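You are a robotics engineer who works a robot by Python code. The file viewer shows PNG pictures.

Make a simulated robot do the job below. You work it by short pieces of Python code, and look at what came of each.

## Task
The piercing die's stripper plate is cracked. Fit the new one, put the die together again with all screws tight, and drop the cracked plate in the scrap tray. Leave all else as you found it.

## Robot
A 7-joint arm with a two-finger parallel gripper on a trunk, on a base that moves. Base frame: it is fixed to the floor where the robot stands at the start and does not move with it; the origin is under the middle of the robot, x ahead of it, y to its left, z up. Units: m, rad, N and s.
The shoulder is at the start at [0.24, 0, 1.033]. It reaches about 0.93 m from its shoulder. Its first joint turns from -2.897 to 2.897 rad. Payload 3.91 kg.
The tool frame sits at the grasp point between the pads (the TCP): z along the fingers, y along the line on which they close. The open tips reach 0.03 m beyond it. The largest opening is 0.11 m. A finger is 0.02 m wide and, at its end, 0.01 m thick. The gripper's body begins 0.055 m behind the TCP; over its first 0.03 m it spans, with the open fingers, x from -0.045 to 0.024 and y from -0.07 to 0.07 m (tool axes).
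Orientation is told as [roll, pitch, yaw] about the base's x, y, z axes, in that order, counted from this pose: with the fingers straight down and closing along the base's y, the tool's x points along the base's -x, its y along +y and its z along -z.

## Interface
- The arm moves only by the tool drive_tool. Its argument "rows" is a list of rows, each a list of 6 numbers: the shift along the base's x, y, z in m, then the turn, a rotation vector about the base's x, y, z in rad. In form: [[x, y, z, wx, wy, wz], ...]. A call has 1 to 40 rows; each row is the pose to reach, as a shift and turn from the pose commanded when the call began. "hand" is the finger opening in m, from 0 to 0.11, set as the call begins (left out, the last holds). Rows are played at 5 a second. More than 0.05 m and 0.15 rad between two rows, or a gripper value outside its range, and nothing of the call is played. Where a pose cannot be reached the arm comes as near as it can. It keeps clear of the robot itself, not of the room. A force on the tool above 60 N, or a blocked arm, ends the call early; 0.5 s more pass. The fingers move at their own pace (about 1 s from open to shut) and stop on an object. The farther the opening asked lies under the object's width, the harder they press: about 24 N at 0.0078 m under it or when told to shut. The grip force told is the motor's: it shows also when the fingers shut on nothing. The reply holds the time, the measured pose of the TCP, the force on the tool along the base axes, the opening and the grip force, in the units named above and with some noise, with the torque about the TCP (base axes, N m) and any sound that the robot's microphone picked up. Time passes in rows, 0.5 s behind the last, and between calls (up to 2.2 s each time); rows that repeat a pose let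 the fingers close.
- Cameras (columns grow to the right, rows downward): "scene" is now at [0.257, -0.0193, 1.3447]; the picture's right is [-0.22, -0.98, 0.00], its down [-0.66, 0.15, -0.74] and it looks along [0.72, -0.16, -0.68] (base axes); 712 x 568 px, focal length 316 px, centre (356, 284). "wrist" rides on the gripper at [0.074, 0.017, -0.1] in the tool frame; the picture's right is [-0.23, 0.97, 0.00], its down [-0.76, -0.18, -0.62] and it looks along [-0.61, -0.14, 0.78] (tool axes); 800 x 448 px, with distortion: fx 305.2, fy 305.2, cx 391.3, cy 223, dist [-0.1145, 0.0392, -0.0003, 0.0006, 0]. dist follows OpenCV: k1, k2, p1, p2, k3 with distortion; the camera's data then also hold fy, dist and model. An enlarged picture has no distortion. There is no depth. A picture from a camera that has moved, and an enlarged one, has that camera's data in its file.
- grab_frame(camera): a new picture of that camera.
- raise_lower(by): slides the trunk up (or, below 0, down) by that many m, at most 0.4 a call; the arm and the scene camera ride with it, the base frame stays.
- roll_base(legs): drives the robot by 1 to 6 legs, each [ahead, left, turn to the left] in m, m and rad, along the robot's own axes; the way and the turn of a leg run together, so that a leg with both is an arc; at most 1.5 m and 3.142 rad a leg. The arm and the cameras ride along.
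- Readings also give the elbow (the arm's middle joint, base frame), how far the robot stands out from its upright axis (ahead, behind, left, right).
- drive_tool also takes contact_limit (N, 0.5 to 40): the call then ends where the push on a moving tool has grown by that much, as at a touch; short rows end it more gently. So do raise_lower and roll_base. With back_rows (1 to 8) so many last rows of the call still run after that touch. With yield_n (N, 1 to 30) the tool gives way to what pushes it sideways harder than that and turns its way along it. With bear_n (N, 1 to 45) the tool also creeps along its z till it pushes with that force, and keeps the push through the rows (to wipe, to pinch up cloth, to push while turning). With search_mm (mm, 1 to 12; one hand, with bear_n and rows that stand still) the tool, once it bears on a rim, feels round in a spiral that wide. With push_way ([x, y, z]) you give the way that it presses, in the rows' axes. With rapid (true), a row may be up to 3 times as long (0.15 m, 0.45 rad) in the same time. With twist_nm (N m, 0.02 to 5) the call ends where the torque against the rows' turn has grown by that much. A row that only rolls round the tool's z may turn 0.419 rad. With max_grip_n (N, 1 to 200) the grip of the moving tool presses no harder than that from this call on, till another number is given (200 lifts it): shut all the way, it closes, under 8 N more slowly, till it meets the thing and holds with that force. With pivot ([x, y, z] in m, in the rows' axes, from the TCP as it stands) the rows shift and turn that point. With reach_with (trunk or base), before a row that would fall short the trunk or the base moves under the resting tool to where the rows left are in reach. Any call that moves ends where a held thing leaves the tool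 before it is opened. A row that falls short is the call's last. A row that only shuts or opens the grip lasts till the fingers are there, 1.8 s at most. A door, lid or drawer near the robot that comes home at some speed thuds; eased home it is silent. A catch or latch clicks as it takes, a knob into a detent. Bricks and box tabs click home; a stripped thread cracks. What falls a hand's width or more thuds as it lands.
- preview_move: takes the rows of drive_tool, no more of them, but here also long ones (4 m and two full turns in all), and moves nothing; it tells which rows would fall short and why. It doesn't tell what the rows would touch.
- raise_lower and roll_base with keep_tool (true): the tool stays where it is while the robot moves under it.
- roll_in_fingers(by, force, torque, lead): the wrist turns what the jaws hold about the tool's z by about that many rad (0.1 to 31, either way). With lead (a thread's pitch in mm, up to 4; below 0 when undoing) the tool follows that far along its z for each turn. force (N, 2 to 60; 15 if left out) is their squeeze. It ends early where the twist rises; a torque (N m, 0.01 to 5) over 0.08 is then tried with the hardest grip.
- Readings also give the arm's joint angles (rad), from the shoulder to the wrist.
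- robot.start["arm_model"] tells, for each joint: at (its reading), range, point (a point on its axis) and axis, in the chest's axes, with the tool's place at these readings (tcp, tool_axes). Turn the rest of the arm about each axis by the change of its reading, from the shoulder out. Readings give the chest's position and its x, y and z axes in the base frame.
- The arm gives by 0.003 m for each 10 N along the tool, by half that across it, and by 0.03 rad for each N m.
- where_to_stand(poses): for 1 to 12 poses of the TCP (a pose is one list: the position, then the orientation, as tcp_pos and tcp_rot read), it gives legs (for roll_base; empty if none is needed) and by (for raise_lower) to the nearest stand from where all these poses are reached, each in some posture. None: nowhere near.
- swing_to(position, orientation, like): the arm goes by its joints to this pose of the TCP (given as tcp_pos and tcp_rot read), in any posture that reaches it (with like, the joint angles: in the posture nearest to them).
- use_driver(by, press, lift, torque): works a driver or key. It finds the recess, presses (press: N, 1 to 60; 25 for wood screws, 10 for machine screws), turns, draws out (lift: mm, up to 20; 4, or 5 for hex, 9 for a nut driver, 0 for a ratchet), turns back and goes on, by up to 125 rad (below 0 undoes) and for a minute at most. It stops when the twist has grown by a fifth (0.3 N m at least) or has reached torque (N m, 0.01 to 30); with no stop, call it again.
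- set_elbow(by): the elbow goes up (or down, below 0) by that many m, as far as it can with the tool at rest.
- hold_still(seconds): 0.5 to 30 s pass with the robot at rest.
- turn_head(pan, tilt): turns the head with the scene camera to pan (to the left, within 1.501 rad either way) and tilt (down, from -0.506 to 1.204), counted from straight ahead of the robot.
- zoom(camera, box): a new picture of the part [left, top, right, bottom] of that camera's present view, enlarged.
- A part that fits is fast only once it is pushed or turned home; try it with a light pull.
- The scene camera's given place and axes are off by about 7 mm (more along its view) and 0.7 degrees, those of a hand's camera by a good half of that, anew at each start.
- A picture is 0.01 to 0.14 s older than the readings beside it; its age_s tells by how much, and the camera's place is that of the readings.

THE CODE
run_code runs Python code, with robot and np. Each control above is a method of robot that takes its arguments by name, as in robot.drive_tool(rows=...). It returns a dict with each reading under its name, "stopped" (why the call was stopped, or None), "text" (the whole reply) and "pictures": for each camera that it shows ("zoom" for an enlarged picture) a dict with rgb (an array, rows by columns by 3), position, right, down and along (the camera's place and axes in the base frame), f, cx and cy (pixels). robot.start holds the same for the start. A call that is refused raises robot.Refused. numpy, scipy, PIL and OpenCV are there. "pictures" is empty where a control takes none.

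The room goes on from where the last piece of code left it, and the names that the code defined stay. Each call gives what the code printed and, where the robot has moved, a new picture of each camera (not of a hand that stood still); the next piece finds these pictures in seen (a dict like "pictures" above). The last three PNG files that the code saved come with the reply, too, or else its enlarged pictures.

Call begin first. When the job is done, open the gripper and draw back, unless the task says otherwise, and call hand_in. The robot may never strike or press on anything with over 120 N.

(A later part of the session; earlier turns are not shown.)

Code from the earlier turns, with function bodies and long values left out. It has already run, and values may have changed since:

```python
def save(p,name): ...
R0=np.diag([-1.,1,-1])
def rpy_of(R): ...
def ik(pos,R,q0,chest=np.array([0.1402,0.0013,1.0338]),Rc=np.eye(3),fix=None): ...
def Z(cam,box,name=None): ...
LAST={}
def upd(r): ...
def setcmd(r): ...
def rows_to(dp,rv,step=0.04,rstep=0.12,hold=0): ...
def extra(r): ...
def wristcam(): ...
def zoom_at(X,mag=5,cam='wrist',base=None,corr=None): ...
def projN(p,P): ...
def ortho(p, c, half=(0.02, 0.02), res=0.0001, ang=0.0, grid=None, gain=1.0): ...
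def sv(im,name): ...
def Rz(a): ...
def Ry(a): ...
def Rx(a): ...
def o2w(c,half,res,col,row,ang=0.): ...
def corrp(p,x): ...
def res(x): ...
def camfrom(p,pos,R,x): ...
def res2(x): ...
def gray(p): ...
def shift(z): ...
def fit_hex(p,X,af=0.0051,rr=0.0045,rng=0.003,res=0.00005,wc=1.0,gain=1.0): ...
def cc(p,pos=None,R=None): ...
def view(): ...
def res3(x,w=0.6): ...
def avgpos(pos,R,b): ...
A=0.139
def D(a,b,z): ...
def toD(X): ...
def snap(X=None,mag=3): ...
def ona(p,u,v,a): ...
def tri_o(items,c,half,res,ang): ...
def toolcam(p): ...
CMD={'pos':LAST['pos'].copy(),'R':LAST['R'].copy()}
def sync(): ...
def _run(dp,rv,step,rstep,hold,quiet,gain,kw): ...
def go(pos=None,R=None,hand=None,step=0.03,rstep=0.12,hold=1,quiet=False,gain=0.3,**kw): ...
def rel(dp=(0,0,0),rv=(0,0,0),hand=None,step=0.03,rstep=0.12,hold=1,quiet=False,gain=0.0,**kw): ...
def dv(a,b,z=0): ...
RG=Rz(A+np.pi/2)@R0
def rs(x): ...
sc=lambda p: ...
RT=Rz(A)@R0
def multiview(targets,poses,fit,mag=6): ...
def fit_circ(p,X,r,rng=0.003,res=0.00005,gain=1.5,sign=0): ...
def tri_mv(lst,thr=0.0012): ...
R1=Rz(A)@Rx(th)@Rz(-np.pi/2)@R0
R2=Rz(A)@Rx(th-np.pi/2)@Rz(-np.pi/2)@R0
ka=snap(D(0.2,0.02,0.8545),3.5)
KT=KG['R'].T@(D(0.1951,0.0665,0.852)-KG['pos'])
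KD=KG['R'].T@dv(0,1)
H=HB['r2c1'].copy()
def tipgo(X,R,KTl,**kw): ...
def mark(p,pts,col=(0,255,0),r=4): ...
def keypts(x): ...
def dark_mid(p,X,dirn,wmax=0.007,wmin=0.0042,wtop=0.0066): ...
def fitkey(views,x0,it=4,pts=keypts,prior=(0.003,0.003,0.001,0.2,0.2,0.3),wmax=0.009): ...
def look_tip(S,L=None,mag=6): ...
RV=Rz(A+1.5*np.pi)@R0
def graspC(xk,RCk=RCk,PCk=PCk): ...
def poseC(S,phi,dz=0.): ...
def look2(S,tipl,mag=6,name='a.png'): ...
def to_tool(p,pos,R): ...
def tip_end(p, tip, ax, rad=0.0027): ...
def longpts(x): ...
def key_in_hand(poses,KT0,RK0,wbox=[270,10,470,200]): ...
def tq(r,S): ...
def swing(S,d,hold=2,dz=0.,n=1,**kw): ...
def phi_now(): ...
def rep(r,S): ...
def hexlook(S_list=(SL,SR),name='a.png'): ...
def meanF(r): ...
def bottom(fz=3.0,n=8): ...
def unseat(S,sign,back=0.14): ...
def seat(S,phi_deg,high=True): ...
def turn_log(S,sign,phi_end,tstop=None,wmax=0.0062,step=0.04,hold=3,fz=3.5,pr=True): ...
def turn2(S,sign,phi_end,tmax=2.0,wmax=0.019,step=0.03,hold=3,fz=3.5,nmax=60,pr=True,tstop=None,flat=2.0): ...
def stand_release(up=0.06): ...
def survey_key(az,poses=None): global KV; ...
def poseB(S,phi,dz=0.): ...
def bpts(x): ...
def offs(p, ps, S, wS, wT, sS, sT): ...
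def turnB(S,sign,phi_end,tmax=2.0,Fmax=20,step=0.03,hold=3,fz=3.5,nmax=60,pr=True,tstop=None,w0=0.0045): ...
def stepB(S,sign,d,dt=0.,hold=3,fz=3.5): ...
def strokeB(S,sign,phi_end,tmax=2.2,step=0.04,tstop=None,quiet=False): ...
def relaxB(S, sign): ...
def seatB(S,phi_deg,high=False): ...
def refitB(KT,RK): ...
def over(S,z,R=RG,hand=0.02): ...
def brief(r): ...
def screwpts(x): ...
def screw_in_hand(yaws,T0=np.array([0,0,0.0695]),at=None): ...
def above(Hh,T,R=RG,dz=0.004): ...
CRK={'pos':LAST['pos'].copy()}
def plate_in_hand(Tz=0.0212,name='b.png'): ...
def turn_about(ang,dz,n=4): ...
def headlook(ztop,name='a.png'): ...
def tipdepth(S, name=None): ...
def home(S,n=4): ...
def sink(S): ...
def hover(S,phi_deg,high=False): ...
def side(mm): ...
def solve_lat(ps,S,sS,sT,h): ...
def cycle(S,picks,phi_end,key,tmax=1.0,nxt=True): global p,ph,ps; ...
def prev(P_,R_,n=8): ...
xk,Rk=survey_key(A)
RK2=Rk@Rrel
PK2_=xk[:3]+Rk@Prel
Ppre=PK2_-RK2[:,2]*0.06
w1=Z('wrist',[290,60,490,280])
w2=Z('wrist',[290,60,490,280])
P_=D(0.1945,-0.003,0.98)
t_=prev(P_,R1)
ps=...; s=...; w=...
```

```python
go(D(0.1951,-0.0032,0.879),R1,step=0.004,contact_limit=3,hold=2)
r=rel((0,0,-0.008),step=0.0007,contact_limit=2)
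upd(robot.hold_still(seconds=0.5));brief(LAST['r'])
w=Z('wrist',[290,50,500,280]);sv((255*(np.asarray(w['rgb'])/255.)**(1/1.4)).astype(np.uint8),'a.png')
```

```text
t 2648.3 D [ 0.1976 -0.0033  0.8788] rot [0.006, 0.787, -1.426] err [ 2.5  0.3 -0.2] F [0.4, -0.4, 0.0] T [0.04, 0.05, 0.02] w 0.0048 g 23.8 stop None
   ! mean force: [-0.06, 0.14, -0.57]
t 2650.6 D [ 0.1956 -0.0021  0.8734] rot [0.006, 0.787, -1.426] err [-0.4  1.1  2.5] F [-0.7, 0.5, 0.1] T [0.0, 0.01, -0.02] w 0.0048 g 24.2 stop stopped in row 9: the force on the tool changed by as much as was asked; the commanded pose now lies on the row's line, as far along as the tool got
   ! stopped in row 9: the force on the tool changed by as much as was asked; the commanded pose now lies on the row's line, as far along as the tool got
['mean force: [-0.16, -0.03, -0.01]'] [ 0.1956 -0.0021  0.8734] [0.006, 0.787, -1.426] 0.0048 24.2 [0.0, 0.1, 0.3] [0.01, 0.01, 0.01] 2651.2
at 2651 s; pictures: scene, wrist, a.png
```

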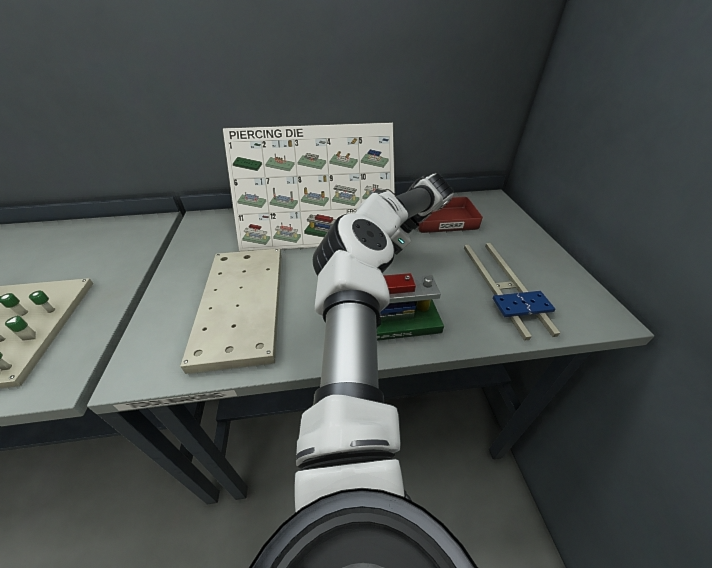

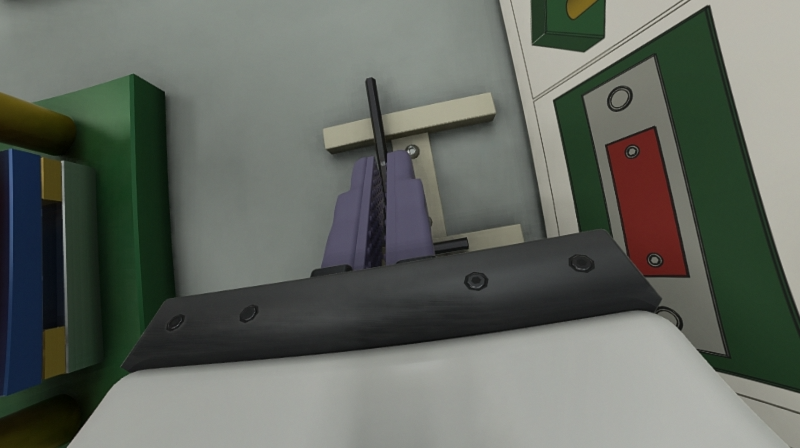

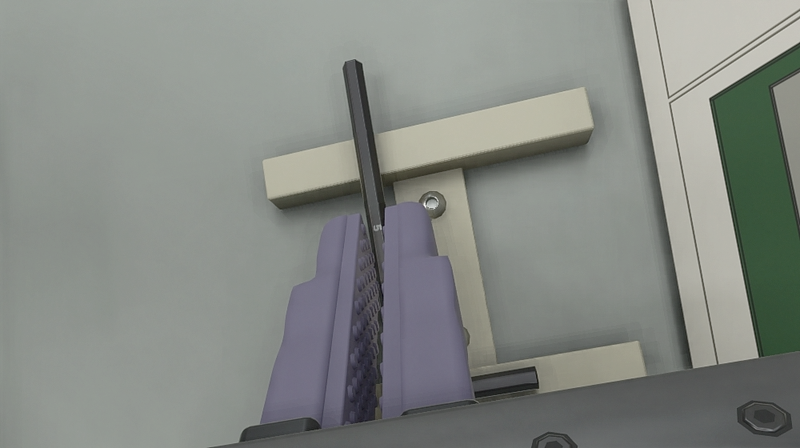

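```python
rel(hand=0.014,hold=5)
rel(-CMD['R'][:,2]*0.012+[0,0,0.004],step=0.003,contact_limit=3)
rel(-CMD['R'][:,2]*0.02+[0,0,0.05],step=0.01)
go(D(0.18,-0.01,1.0),RV,hand=0.06,step=0.015,rstep=0.1,quiet=True)
p=snap(D(0.205,0.015,0.852),3);sv((255*(np.asarray(p['rgb'])/255.)**(1/1.4)).astype(np.uint8),'a.png')
c=D(0.21,0.015,0.852)
sv(np.hstack([ortho(q_,c,(0.05,0.06),0.00025,ang=A,grid=0.01,gain=1.3) for q_ in (ka,p)]),'b.png')
```

```text
t 2653.3 D [ 0.1957 -0.002   0.8734] rot [0.006, 0.787, -1.426] err [0.  0.1 0. ] F [-0.1, 0.4, -0.6] T [-0.01, 0.05, 0.03] w 0.0137 g 0.1 stop None
   ! mean force: [0.04, 0.0, 0.1]
t 2654.9 D [ 0.1962 -0.0123  0.8869] rot [0.008, 0.787, -1.426] err [ 0.8 -1.6  1. ] F [-0.2, 0.3, 0.4] T [0.0, -0.02, -0.01] w 0.0137 g 0.1 stop None
t 2657.3 D [ 0.196  -0.0254  0.9509] rot [0.004, 0.787, -1.424] err [ 0.5 -0.5  0.9] F [0.9, 1.3, -0.5] T [0.0, -0.01, 0.04] w 0.0137 g 0.0 stop None
at 2660 s; pictures: scene, wrist, a.png, b.png
```

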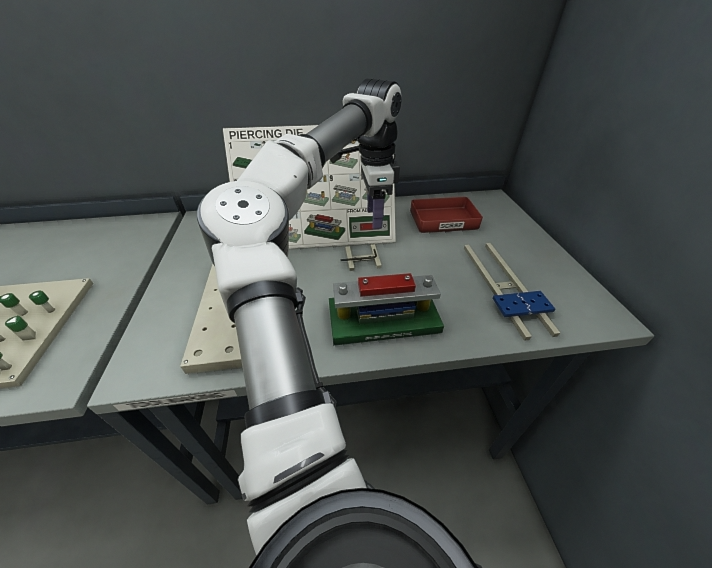

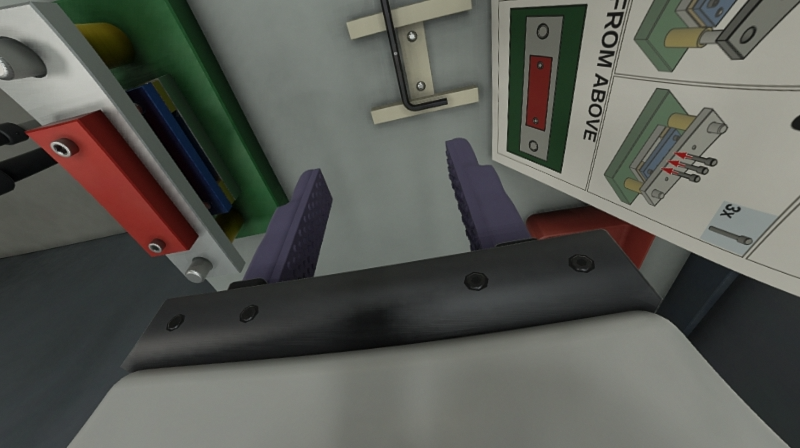

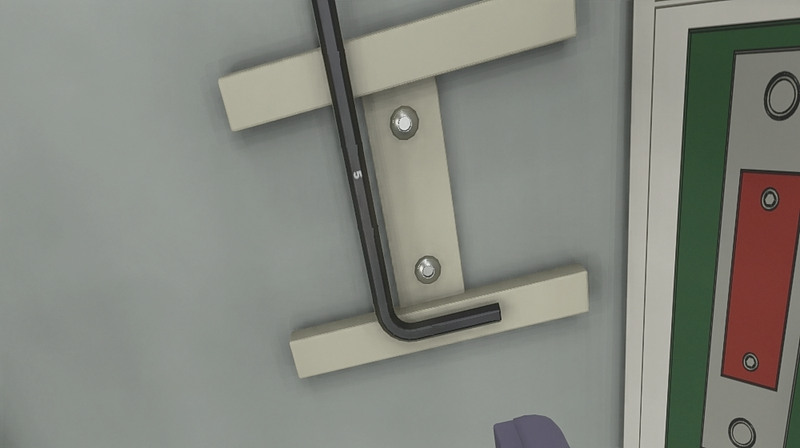

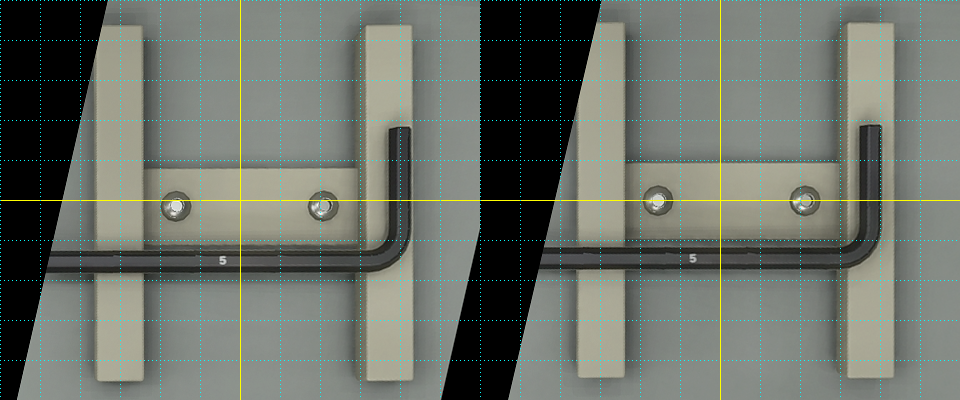

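```python
go(D(0.14,-0.08,1.04),Rz(A+1.25*np.pi)@R0,hand=0.08,quiet=True)
go(D(0.09,-0.17,1.04),Rz(A+np.pi)@R0,quiet=True)
go(D(0.03,-0.25,1.02),Rz(A+0.75*np.pi)@R0,quiet=True)
print(CRK,toD(CRK['pos']))
cp=CRK['pos']
go([cp[0],cp[1],0.96],RG,hold=2)
CC=np.array([cp[0],cp[1],0.860])
p=snap(CC,2)
sv(ortho(p,CC,(0.045,0.07),0.00015,ang=A,grid=0.01,gain=1.4),'b.png')
```

```text
{'pos': array([ 0.7154, -0.3495,  0.8815])} [-0.0152 -0.3012  0.8815]
t 2667.2 D [-0.0142 -0.3017  0.9592] rot [-0.004, -0.002, 1.712] err [ 1.1 -0.3 -0.8] F [0.8, -1.3, 0.2] T [0.02, 0.01, 0.0] w 0.0803 g 0.1 stop None
   ! mean force: [0.06, -0.33, -0.48]
at 2667 s; pictures: scene, wrist, b.png
```

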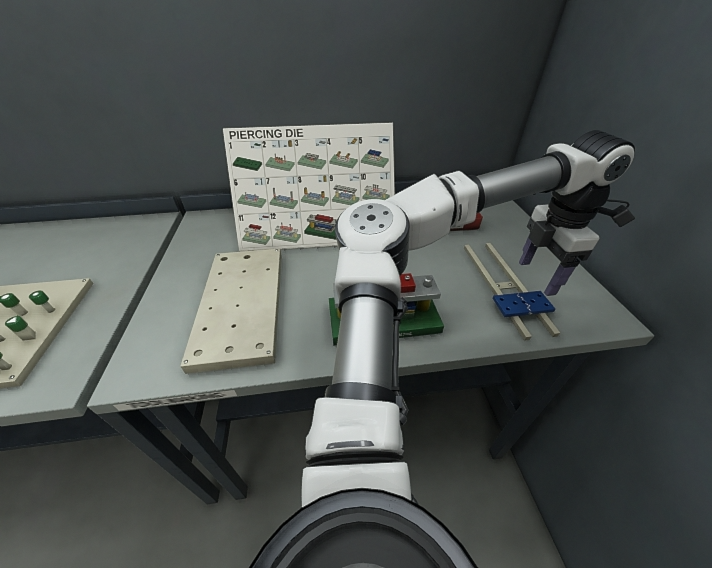

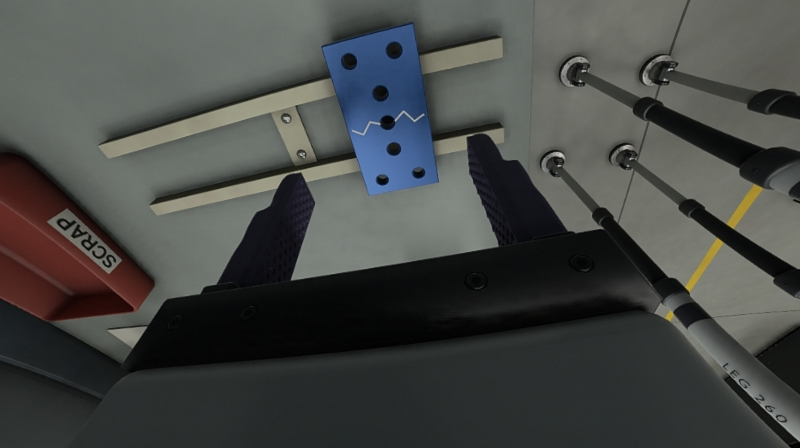

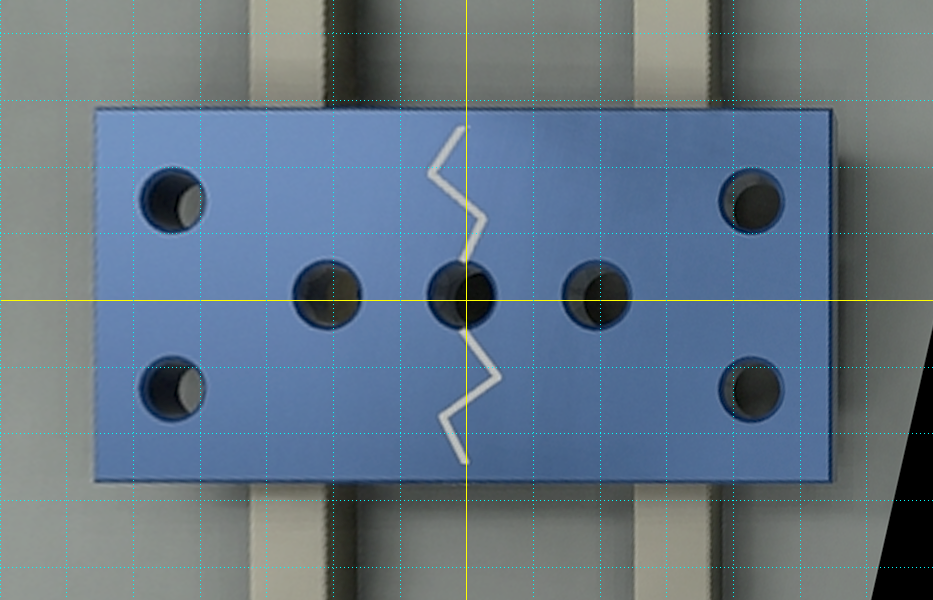

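```python
go(D(-0.0146,-0.3008,0.90),RG,hand=0.075,step=0.008,contact_limit=4)
go(D(-0.0146,-0.3008,0.8812),RG,step=0.003,contact_limit=3,hold=2)
rel(hand=0.062,hold=3,quiet=True)
rel(hand=0.0,hold=6)
rel((0,0,0.01),step=0.003,hold=3)
rel((0,0,0.10),step=0.015,hold=2)
go(D(0.10,-0.14,1.03),RG,step=0.02,quiet=True)
upd(robot.roll_base(legs=[[0.18,-0.17,0]]));sync();brief(LAST['r']);print(LAST['r']['robot x, y, heading'])
RTr=Rz(A-0.04+np.pi/2)@R0
P_=D(0.362,-0.261,0.96);t_=prev(P_,RTr);print(t_)
if 'every row' in t_:
    go(P_,RTr,step=0.015,hold=2)
    print(prev(D(0.362,-0.261,0.872),RTr))
    s=robot.grab_frame(camera='scene')['pictures']['scene']
    ps=sc(zoom_at(D(0.362,-0.261,0.89),5,cam='scene',base=s,corr=sc));save(ps,'a.png')
    p=snap();sv(ortho(p,D(0.362,-0.261,0.881),(0.09,0.12),0.0003,ang=A-0.04,grid=0.01,gain=1.5),'b.png')
```

```text
t 2670.2 D [-0.0133 -0.2997  0.9002] rot [-0.004, -0.002, 1.712] err [1.1 1.3 0.2] F [-0.1, 0.8, 0.0] T [0.01, 0.01, 0.0] w 0.0755 g 0.0 stop None
t 2672.2 D [-0.0159 -0.3008  0.8804] rot [-0.004, -0.002, 1.712] err [-1.3 -0.1 -0.8] F [0.4, 1.4, 0.5] T [0.01, 0.02, 0.06] w 0.0755 g 0.1 stop None
   ! mean force: [0.0, -0.36, 0.06]
t 2675.6 D [-0.0157 -0.3007  0.8804] rot [0.003, -0.002, 1.712] err [-0.7  0.  -0.6] F [0.0, -0.7, -0.6] T [-0.01, 0.09, 0.04] w 0.0559 g 24.0 stop None
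   ! mean force: [0.06, 0.09, 0.18]
t 2677.1 D [-0.0154 -0.3014  0.889 ] rot [0.003, -0.002, 1.712] err [-0.3 -0.7 -2. ] F [-1.0, -0.7, -5.0] T [0.03, 0.02, -0.01] w 0.0559 g 24.3 stop None
   ! mean force: [0.12, 0.01, -4.96]
t 2679.1 D [-0.0148 -0.3014  0.9911] rot [0.003, -0.002, 1.712] err [ 0.3 -0.6  0.1] F [0.1, -0.1, -5.7] T [0.01, 0.0, 0.03] w 0.0559 g 24.7 stop None
   ! mean force: [-0.25, -0.15, -3.77]
[] [ 0.2527 -0.3311  1.0314] [0.005, 0.0, 1.715] 0.0559 24.2 [0.7, -0.4, -4.1] [-0.01, 0.0, 0.0] 2684.7
[0.1739, -0.1638, 0.007]
every row is in reach
t 2687.3 D [ 0.3617 -0.2616  0.9601] rot [0.001, 0.0, 1.671] err [-0.2 -0.6  0.1] F [0.6, -0.4, -4.2] T [0.04, 0.02, 0.04] w 0.0559 g 24.3 stop None
   ! mean force: [0.5, 0.41, -4.13]
every row is in reach
at 2687 s; pictures: scene, wrist, a.png, b.png
```

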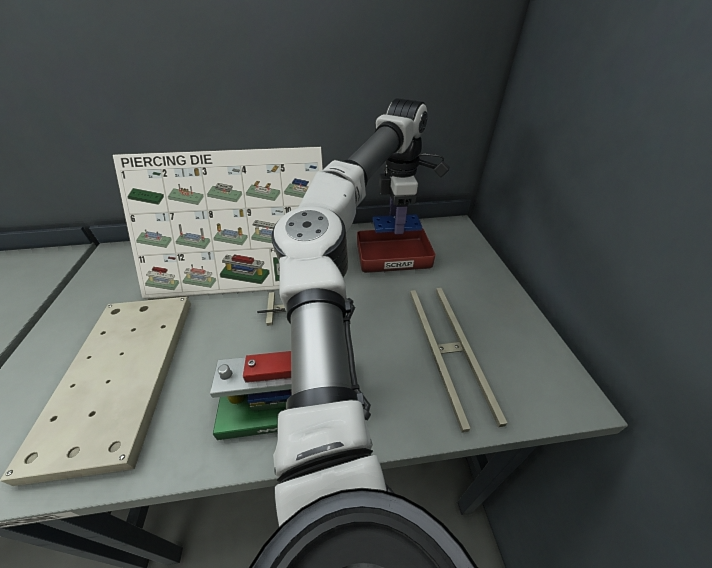

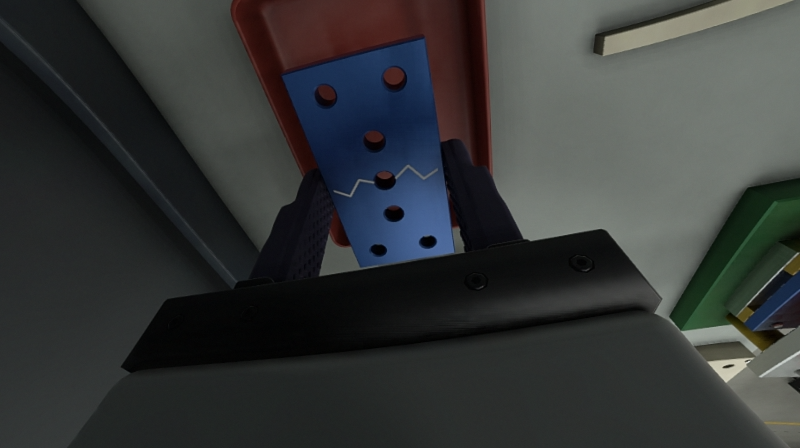

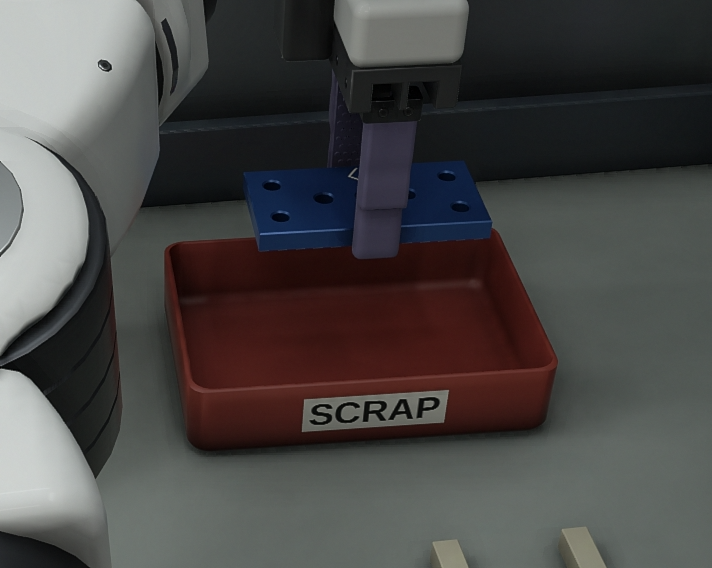

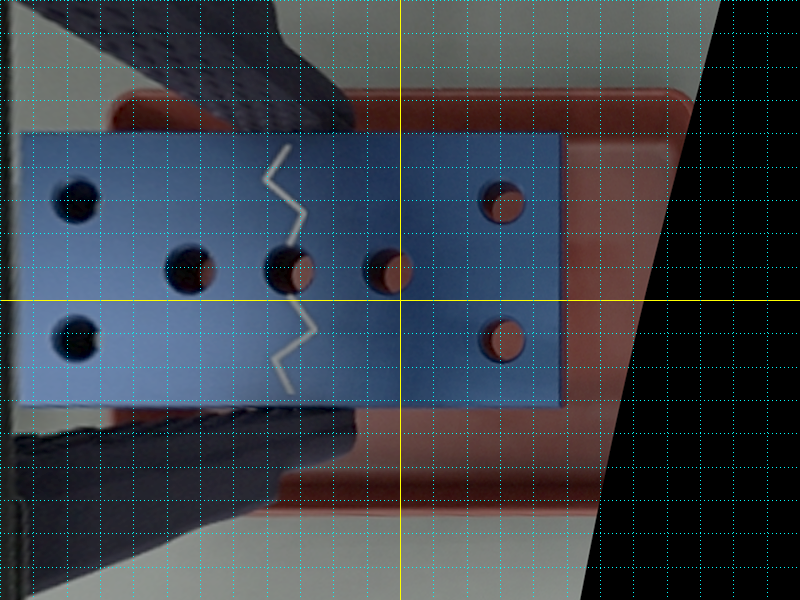

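```python
go(D(0.362,-0.261,0.885),RTr,step=0.005,contact_limit=3)
if not LAST['r']['stopped']:
    r=rel((0,0,-0.016),step=0.001,contact_limit=3)
upd(robot.hold_still(seconds=0.5));brief(LAST['r'])
if LAST['pos'][2]<0.879:
    rel(hand=0.066,hold=5)
    rel((0,0,0.05),step=0.006,contact_limit=4)
    rel((0,0,0.07),step=0.015,hold=2)
    s=robot.grab_frame(camera='scene')['pictures']['scene']
    ps=sc(zoom_at(D(0.362,-0.261,0.87),5,cam='scene',base=s,corr=sc));save(ps,'a.png')
```

```text
t 2690.9 D [ 0.3638 -0.2609  0.8837] rot [0.001, -0.001, 1.671] err [ 1.8  0.4 -1.3] F [0.7, -1.2, -4.8] T [-0.01, 0.01, -0.03] w 0.0559 g 24.0 stop None
t 2694.2 D [ 0.3617 -0.2605  0.8732] rot [0.001, -0.002, 1.674] err [-0.9  0.4  4.6] F [0.2, 0.2, -3.8] T [0.04, -0.02, 0.02] w 0.0559 g 23.9 stop stopped in row 14: the force on the tool changed by as much as was asked; the commanded pose now lies on the row's line, as far along as the tool got
   ! stopped in row 14: the force on the tool changed by as much as was asked; the commanded pose now lies on the row's line, as far along as the tool got
['mean force: [-0.18, 0.42, -4.35]'] [ 0.3617 -0.2607  0.8733] [0.001, -0.001, 1.671] 0.0559 23.8 [-0.4, -0.1, -5.2] [0.0, 0.02, -0.03] 2694.7
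t 2696.2 D [ 0.3597 -0.2603  0.8736] rot [0.001, 0.0, 1.665] err [-2.1 -0.1  0.4] F [0.3, 0.1, 0.1] T [-0.01, 0.01, 0.01] w 0.0662 g 0.1 stop None
   ! mean force: [-0.02, 0.01, -0.68]
t 2698.7 D [ 0.3621 -0.2606  0.9239] rot [0.001, 0.0, 1.665] err [ 0.4 -0.1  0.7] F [-0.1, -0.4, -0.1] T [-0.03, -0.02, -0.02] w 0.0662 g 0.1 stop None
t 2700.1 D [ 0.3603 -0.2607  0.9941] rot [0.001, 0.0, 1.665] err [-1.4 -0.4  0.9] F [0.0, -0.3, -0.3] T [0.02, -0.01, 0.03] w 0.0662 g 0.2 stop None
   ! mean force: [-0.05, -0.47, 0.27]
at 2700 s; pictures: scene, wrist, a.png
```

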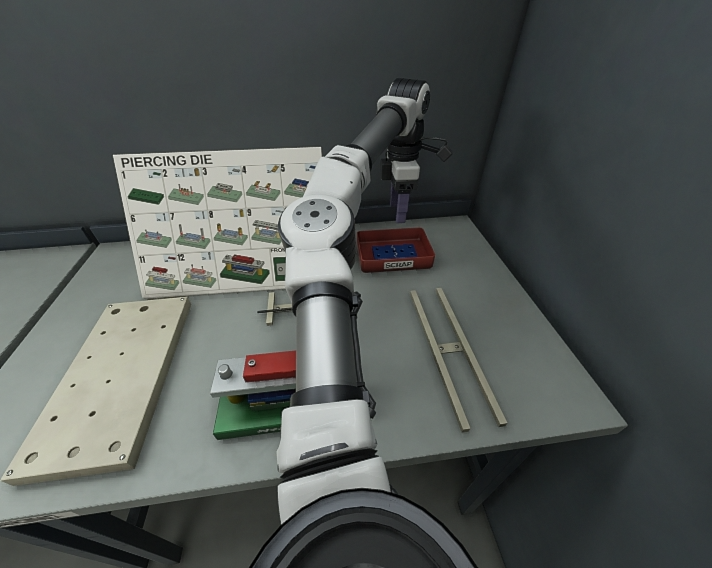

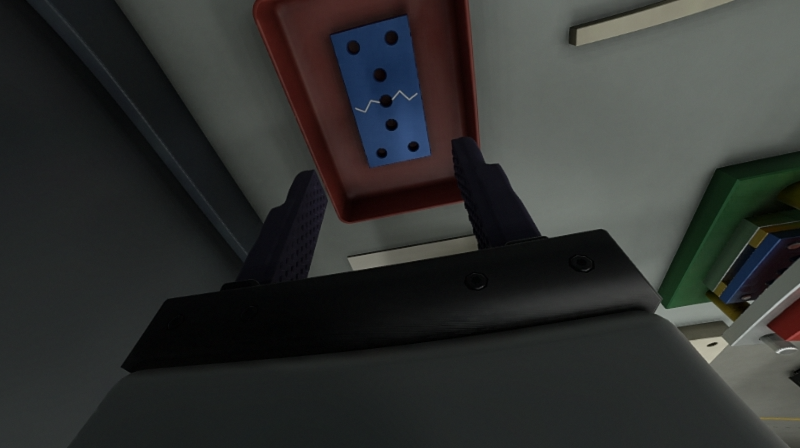

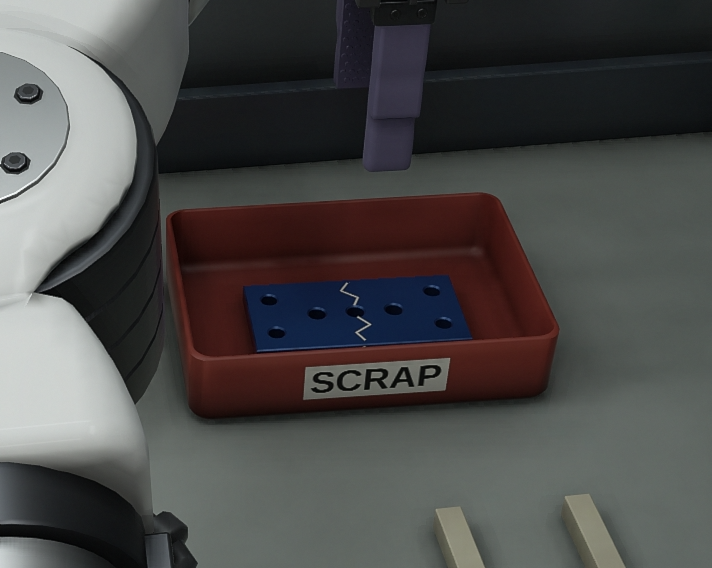

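```python
go(D(0.17,-0.24,1.07),RG,hand=0.09,step=0.02,quiet=True)
upd(robot.roll_base(legs=[[-0.175,0.165,-0.007]]));sync();print(LAST['r']['robot x, y, heading'],toD(LAST['pos']))
Rl=Rz(A+np.pi)@Ry(0.0)@R0
P_=D(-0.075,0.0,1.03)
Rl=Rz(A)@Ry(-0.5)@R0
t_=prev(D(-0.06,0.0,1.03),RT);print(t_)
go(D(-0.06,0.0,1.05),RT,quiet=True)
t_=prev(D(-0.06,0.0,1.0),Rl);print(t_,Rl[:,2])
if 'every row' in t_:
    go(D(-0.06,0.0,1.0),Rl,step=0.01,rstep=0.08,contact_limit=4,hold=2)
    print(toD(wristcam()['position']))
    p=snap(D(0,0,0.90),1.8);sv((255*(np.asarray(p['rgb'])/255.)**(1/1.6)).astype(np.uint8)[::-1,::-1].copy(),'a.png')
```

```text
[0.0028, -0.0024, -0.006] [ 0.0205 -0.0582  1.0721]
every row is in reach
every row is in reach [ 0.4748  0.0664 -0.8776]
t 2711.2 D [-0.0591 -0.0003  0.9998] rot [0.003, -0.494, 0.139] err [ 1.  -0.1 -0.2] F [-0.4, 0.1, 0.0] T [0.0, 0.01, 0.0] w 0.09 g 0.0 stop None
   ! mean force: [0.18, 0.26, -0.32]
[-0.1709  0.0179  1.0537]
at 2711 s; pictures: scene, wrist, a.png
```

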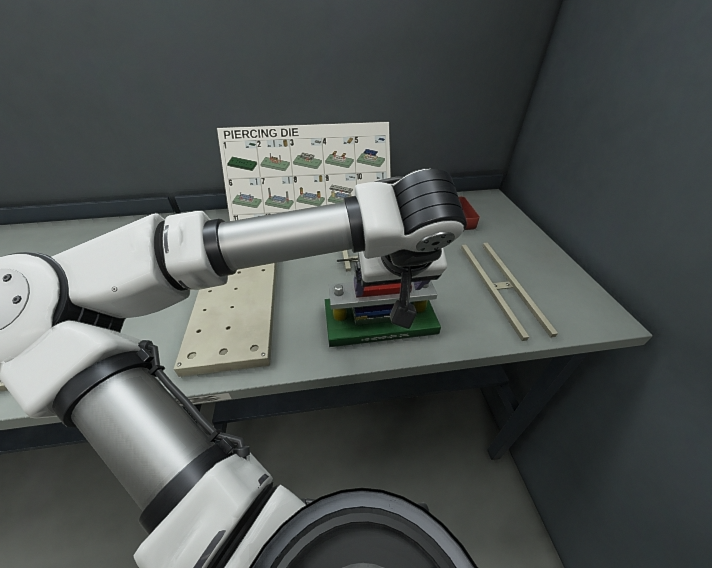

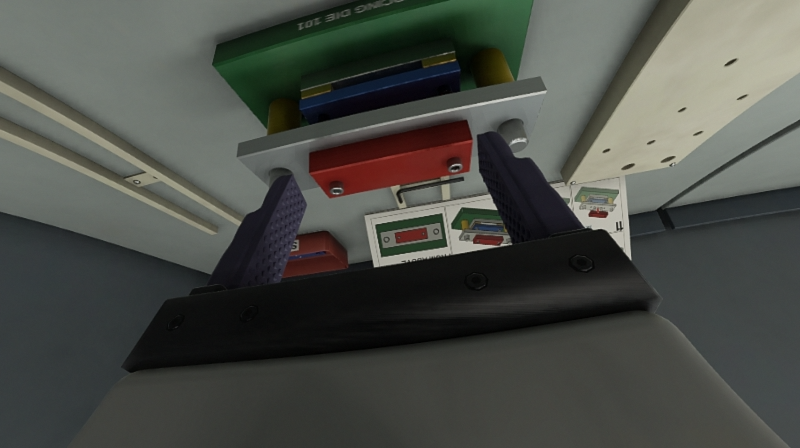

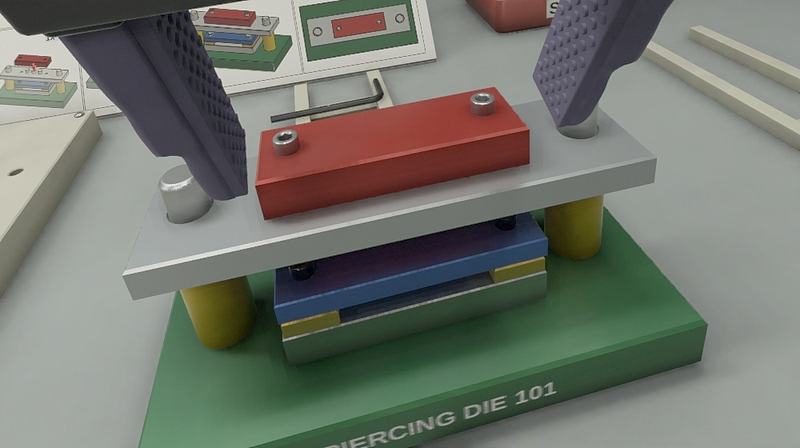

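```python
go(D(-0.07,0.0,1.03),Rl,step=0.01,quiet=True)
upd(robot.roll_base(legs=[[-0.10,0,0]]));sync();print(LAST['r']['robot x, y, heading'],toD(LAST['pos']))
Rl2=Rz(A)@Ry(-0.93)@R0
P_=D(-0.105,0.0,0.955);t_=prev(P_,Rl2);print(t_)
if 'every row' in t_:
    go(P_,Rl2,step=0.01,rstep=0.08,contact_limit=4,hold=2)
    print(toD(wristcam()['position']))
    p=snap(D(0,0,0.905),2.4);sv((255*(np.asarray(p['rgb'])/255.)**(1/1.8)).astype(np.uint8)[::-1,::-1].copy(),'a.png')
    p=snap(D(0,0,0.900),5);sv((255*(np.asarray(p['rgb'])/255.)**(1/2.0)).astype(np.uint8)[::-1,::-1].copy(),'b.png')
```

```text
[-0.0955, -0.0035, -0.003] [-0.1695  0.0165  1.0289]
every row is in reach
t 2718.6 D [-0.1057 -0.0008  0.9564] rot [-0.009, -0.93, 0.148] err [-0.6 -0.9  1.4] F [-0.3, 0.3, -0.4] T [0.01, 0.02, 0.0] w 0.09 g 0.1 stop None
   ! mean force: [0.29, 0.32, -0.06]
[-0.2282  0.0171  0.9576]
at 2719 s; pictures: scene, wrist, a.png, b.png
```

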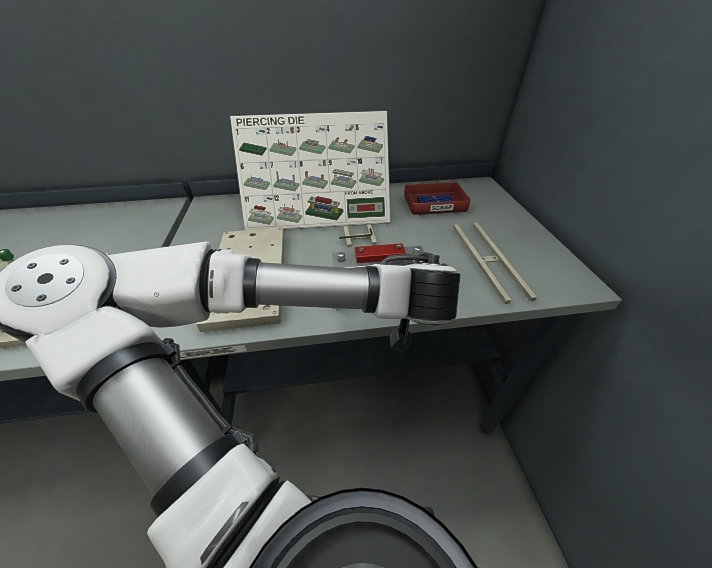

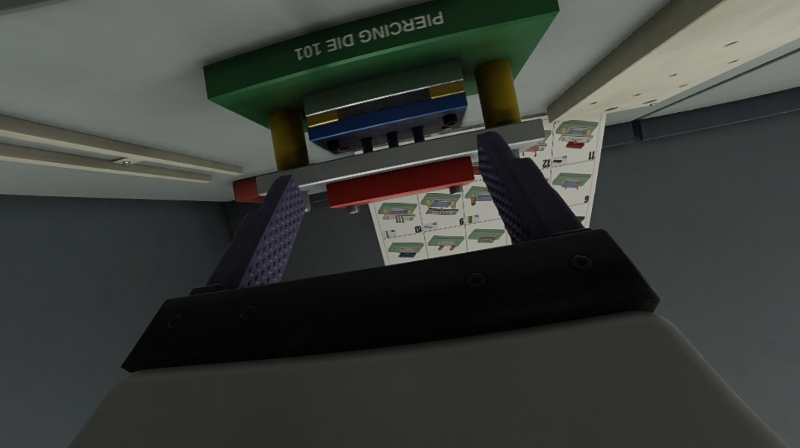

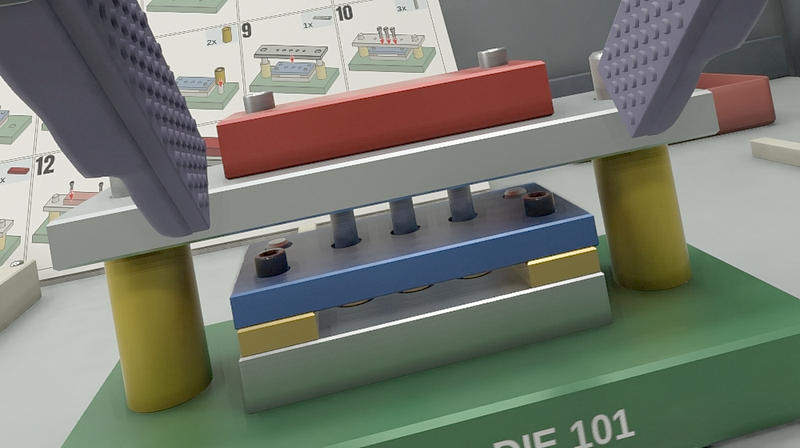

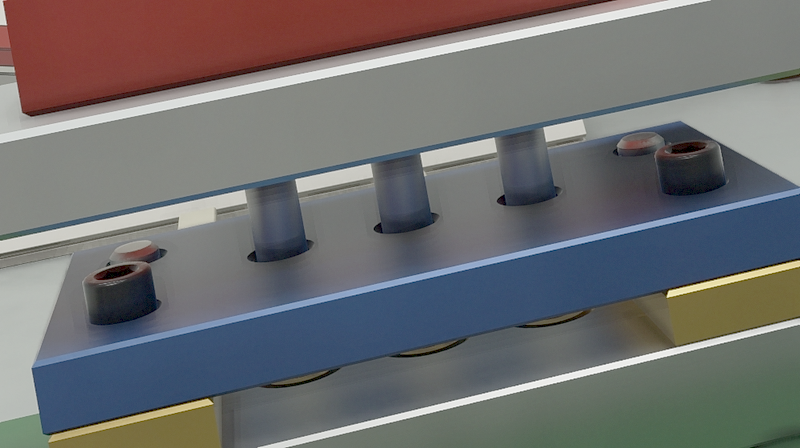

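```python
go(D(-0.14,0.0,1.04),Rl,step=0.015,rstep=0.1,quiet=True)
go(D(-0.16,-0.05,1.12),RT,step=0.02,quiet=True)
upd(robot.roll_base(legs=[[0.095,0.0035,0.003]]));sync();print(LAST['r']['robot x, y, heading'],toD(LAST['pos']))
P_=np.array([0.52,-0.30,1.15]);t_=prev(P_,R0);print(t_)
if 'every row' in t_: go(P_,R0,step=0.02,hold=2)
upd(robot.hold_still(seconds=2))
s=robot.grab_frame(camera='scene')['pictures']['scene'];s0=robot.start['pictures']['scene']
c=D(0.13,0.03,0.85)
sv(np.hstack([ortho(sc(q_),c,(0.33,0.45),0.001,ang=A,gain=1.2) for q_ in (s0,s)]),'a.png')
print(LAST['r']['text'])
```

```text
[-0.0052, 0.0025, 0.005] [-0.0646 -0.0564  1.122 ]
every row is in reach
t 2726.6 D [-0.2024 -0.2262  1.1507] rot [0.005, -0.002, -0.002] err [-0.4 -1.1  0.7] F [-0.6, 0.0, -0.4] T [0.01, -0.05, 0.01] w 0.09 g 0.2 stop None
   ! mean force: [0.12, -0.2, -0.14]
time_s: 2728.6
tcp_pos: [0.5198, -0.3012, 1.1507]
tcp_rot: [0.005, -0.002, -0.002]
contact_force: [0.1, -0.3, 0.6]
mean force: [0.18, 0.14, -0.02]
torque: [-0.01, -0.05, -0.02]
width: 0.09
grip_force: 0.1
joint angles: [-0.201, 2.114, 1.108, 1.677, 0.948, 1.908, 1.431]
elbow: [0.5402, 0.032, 1.2186]
trunk travel left (down, up): [-0.535, 0.147]
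robot x, y, heading: [-0.0047, 0.0025, 0.005]
stands out: [0.612, 0.34, 0.34, 0.364]
chest position: [0.1369, 0.0019, 1.0198]
chest axes: [[1.0, 0.002, 0.0], [-0.002, 1.0, 0.0], [0.0, 0.0, 1.0]]
head pan, tilt: [0.0, 0.75]
at 2729 s; pictures: scene, wrist, a.png
```

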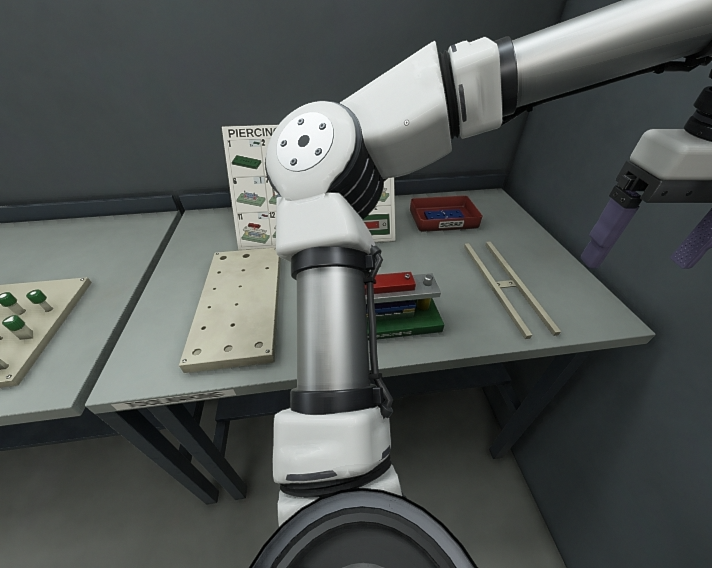

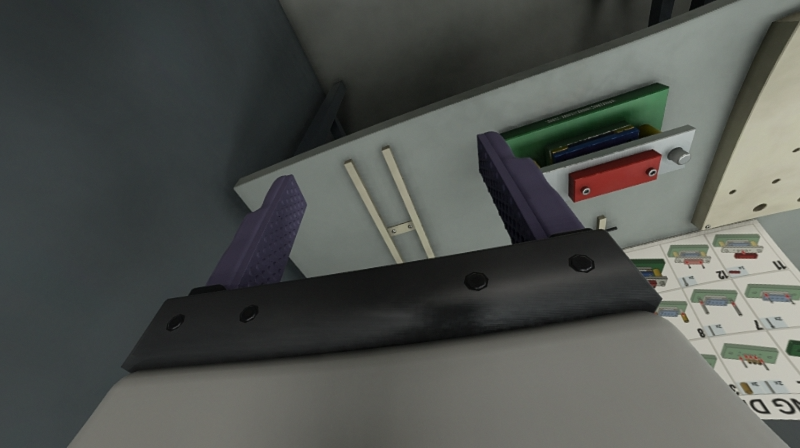

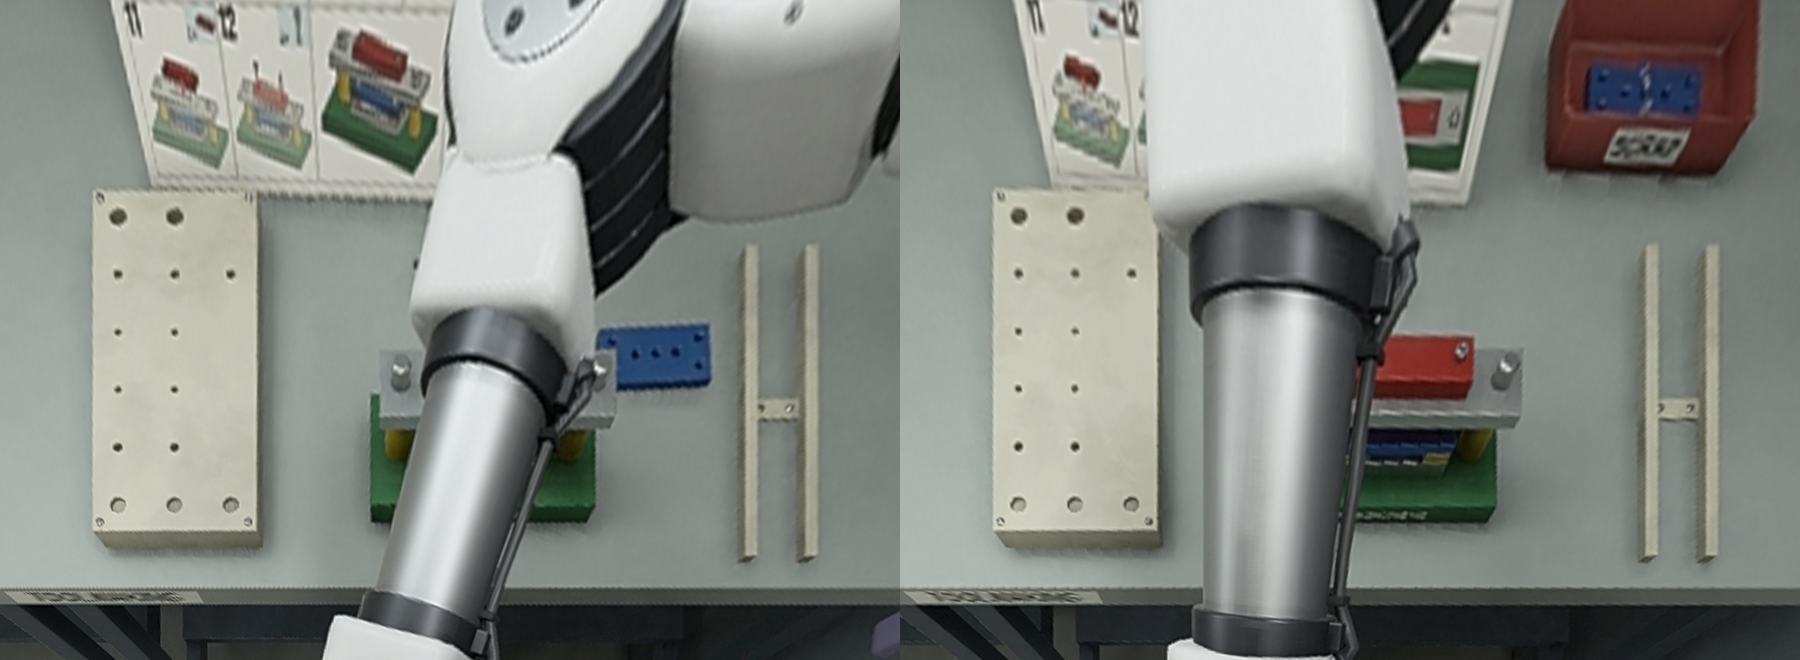

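Request:
hand_in()

```text
Handed in.
```

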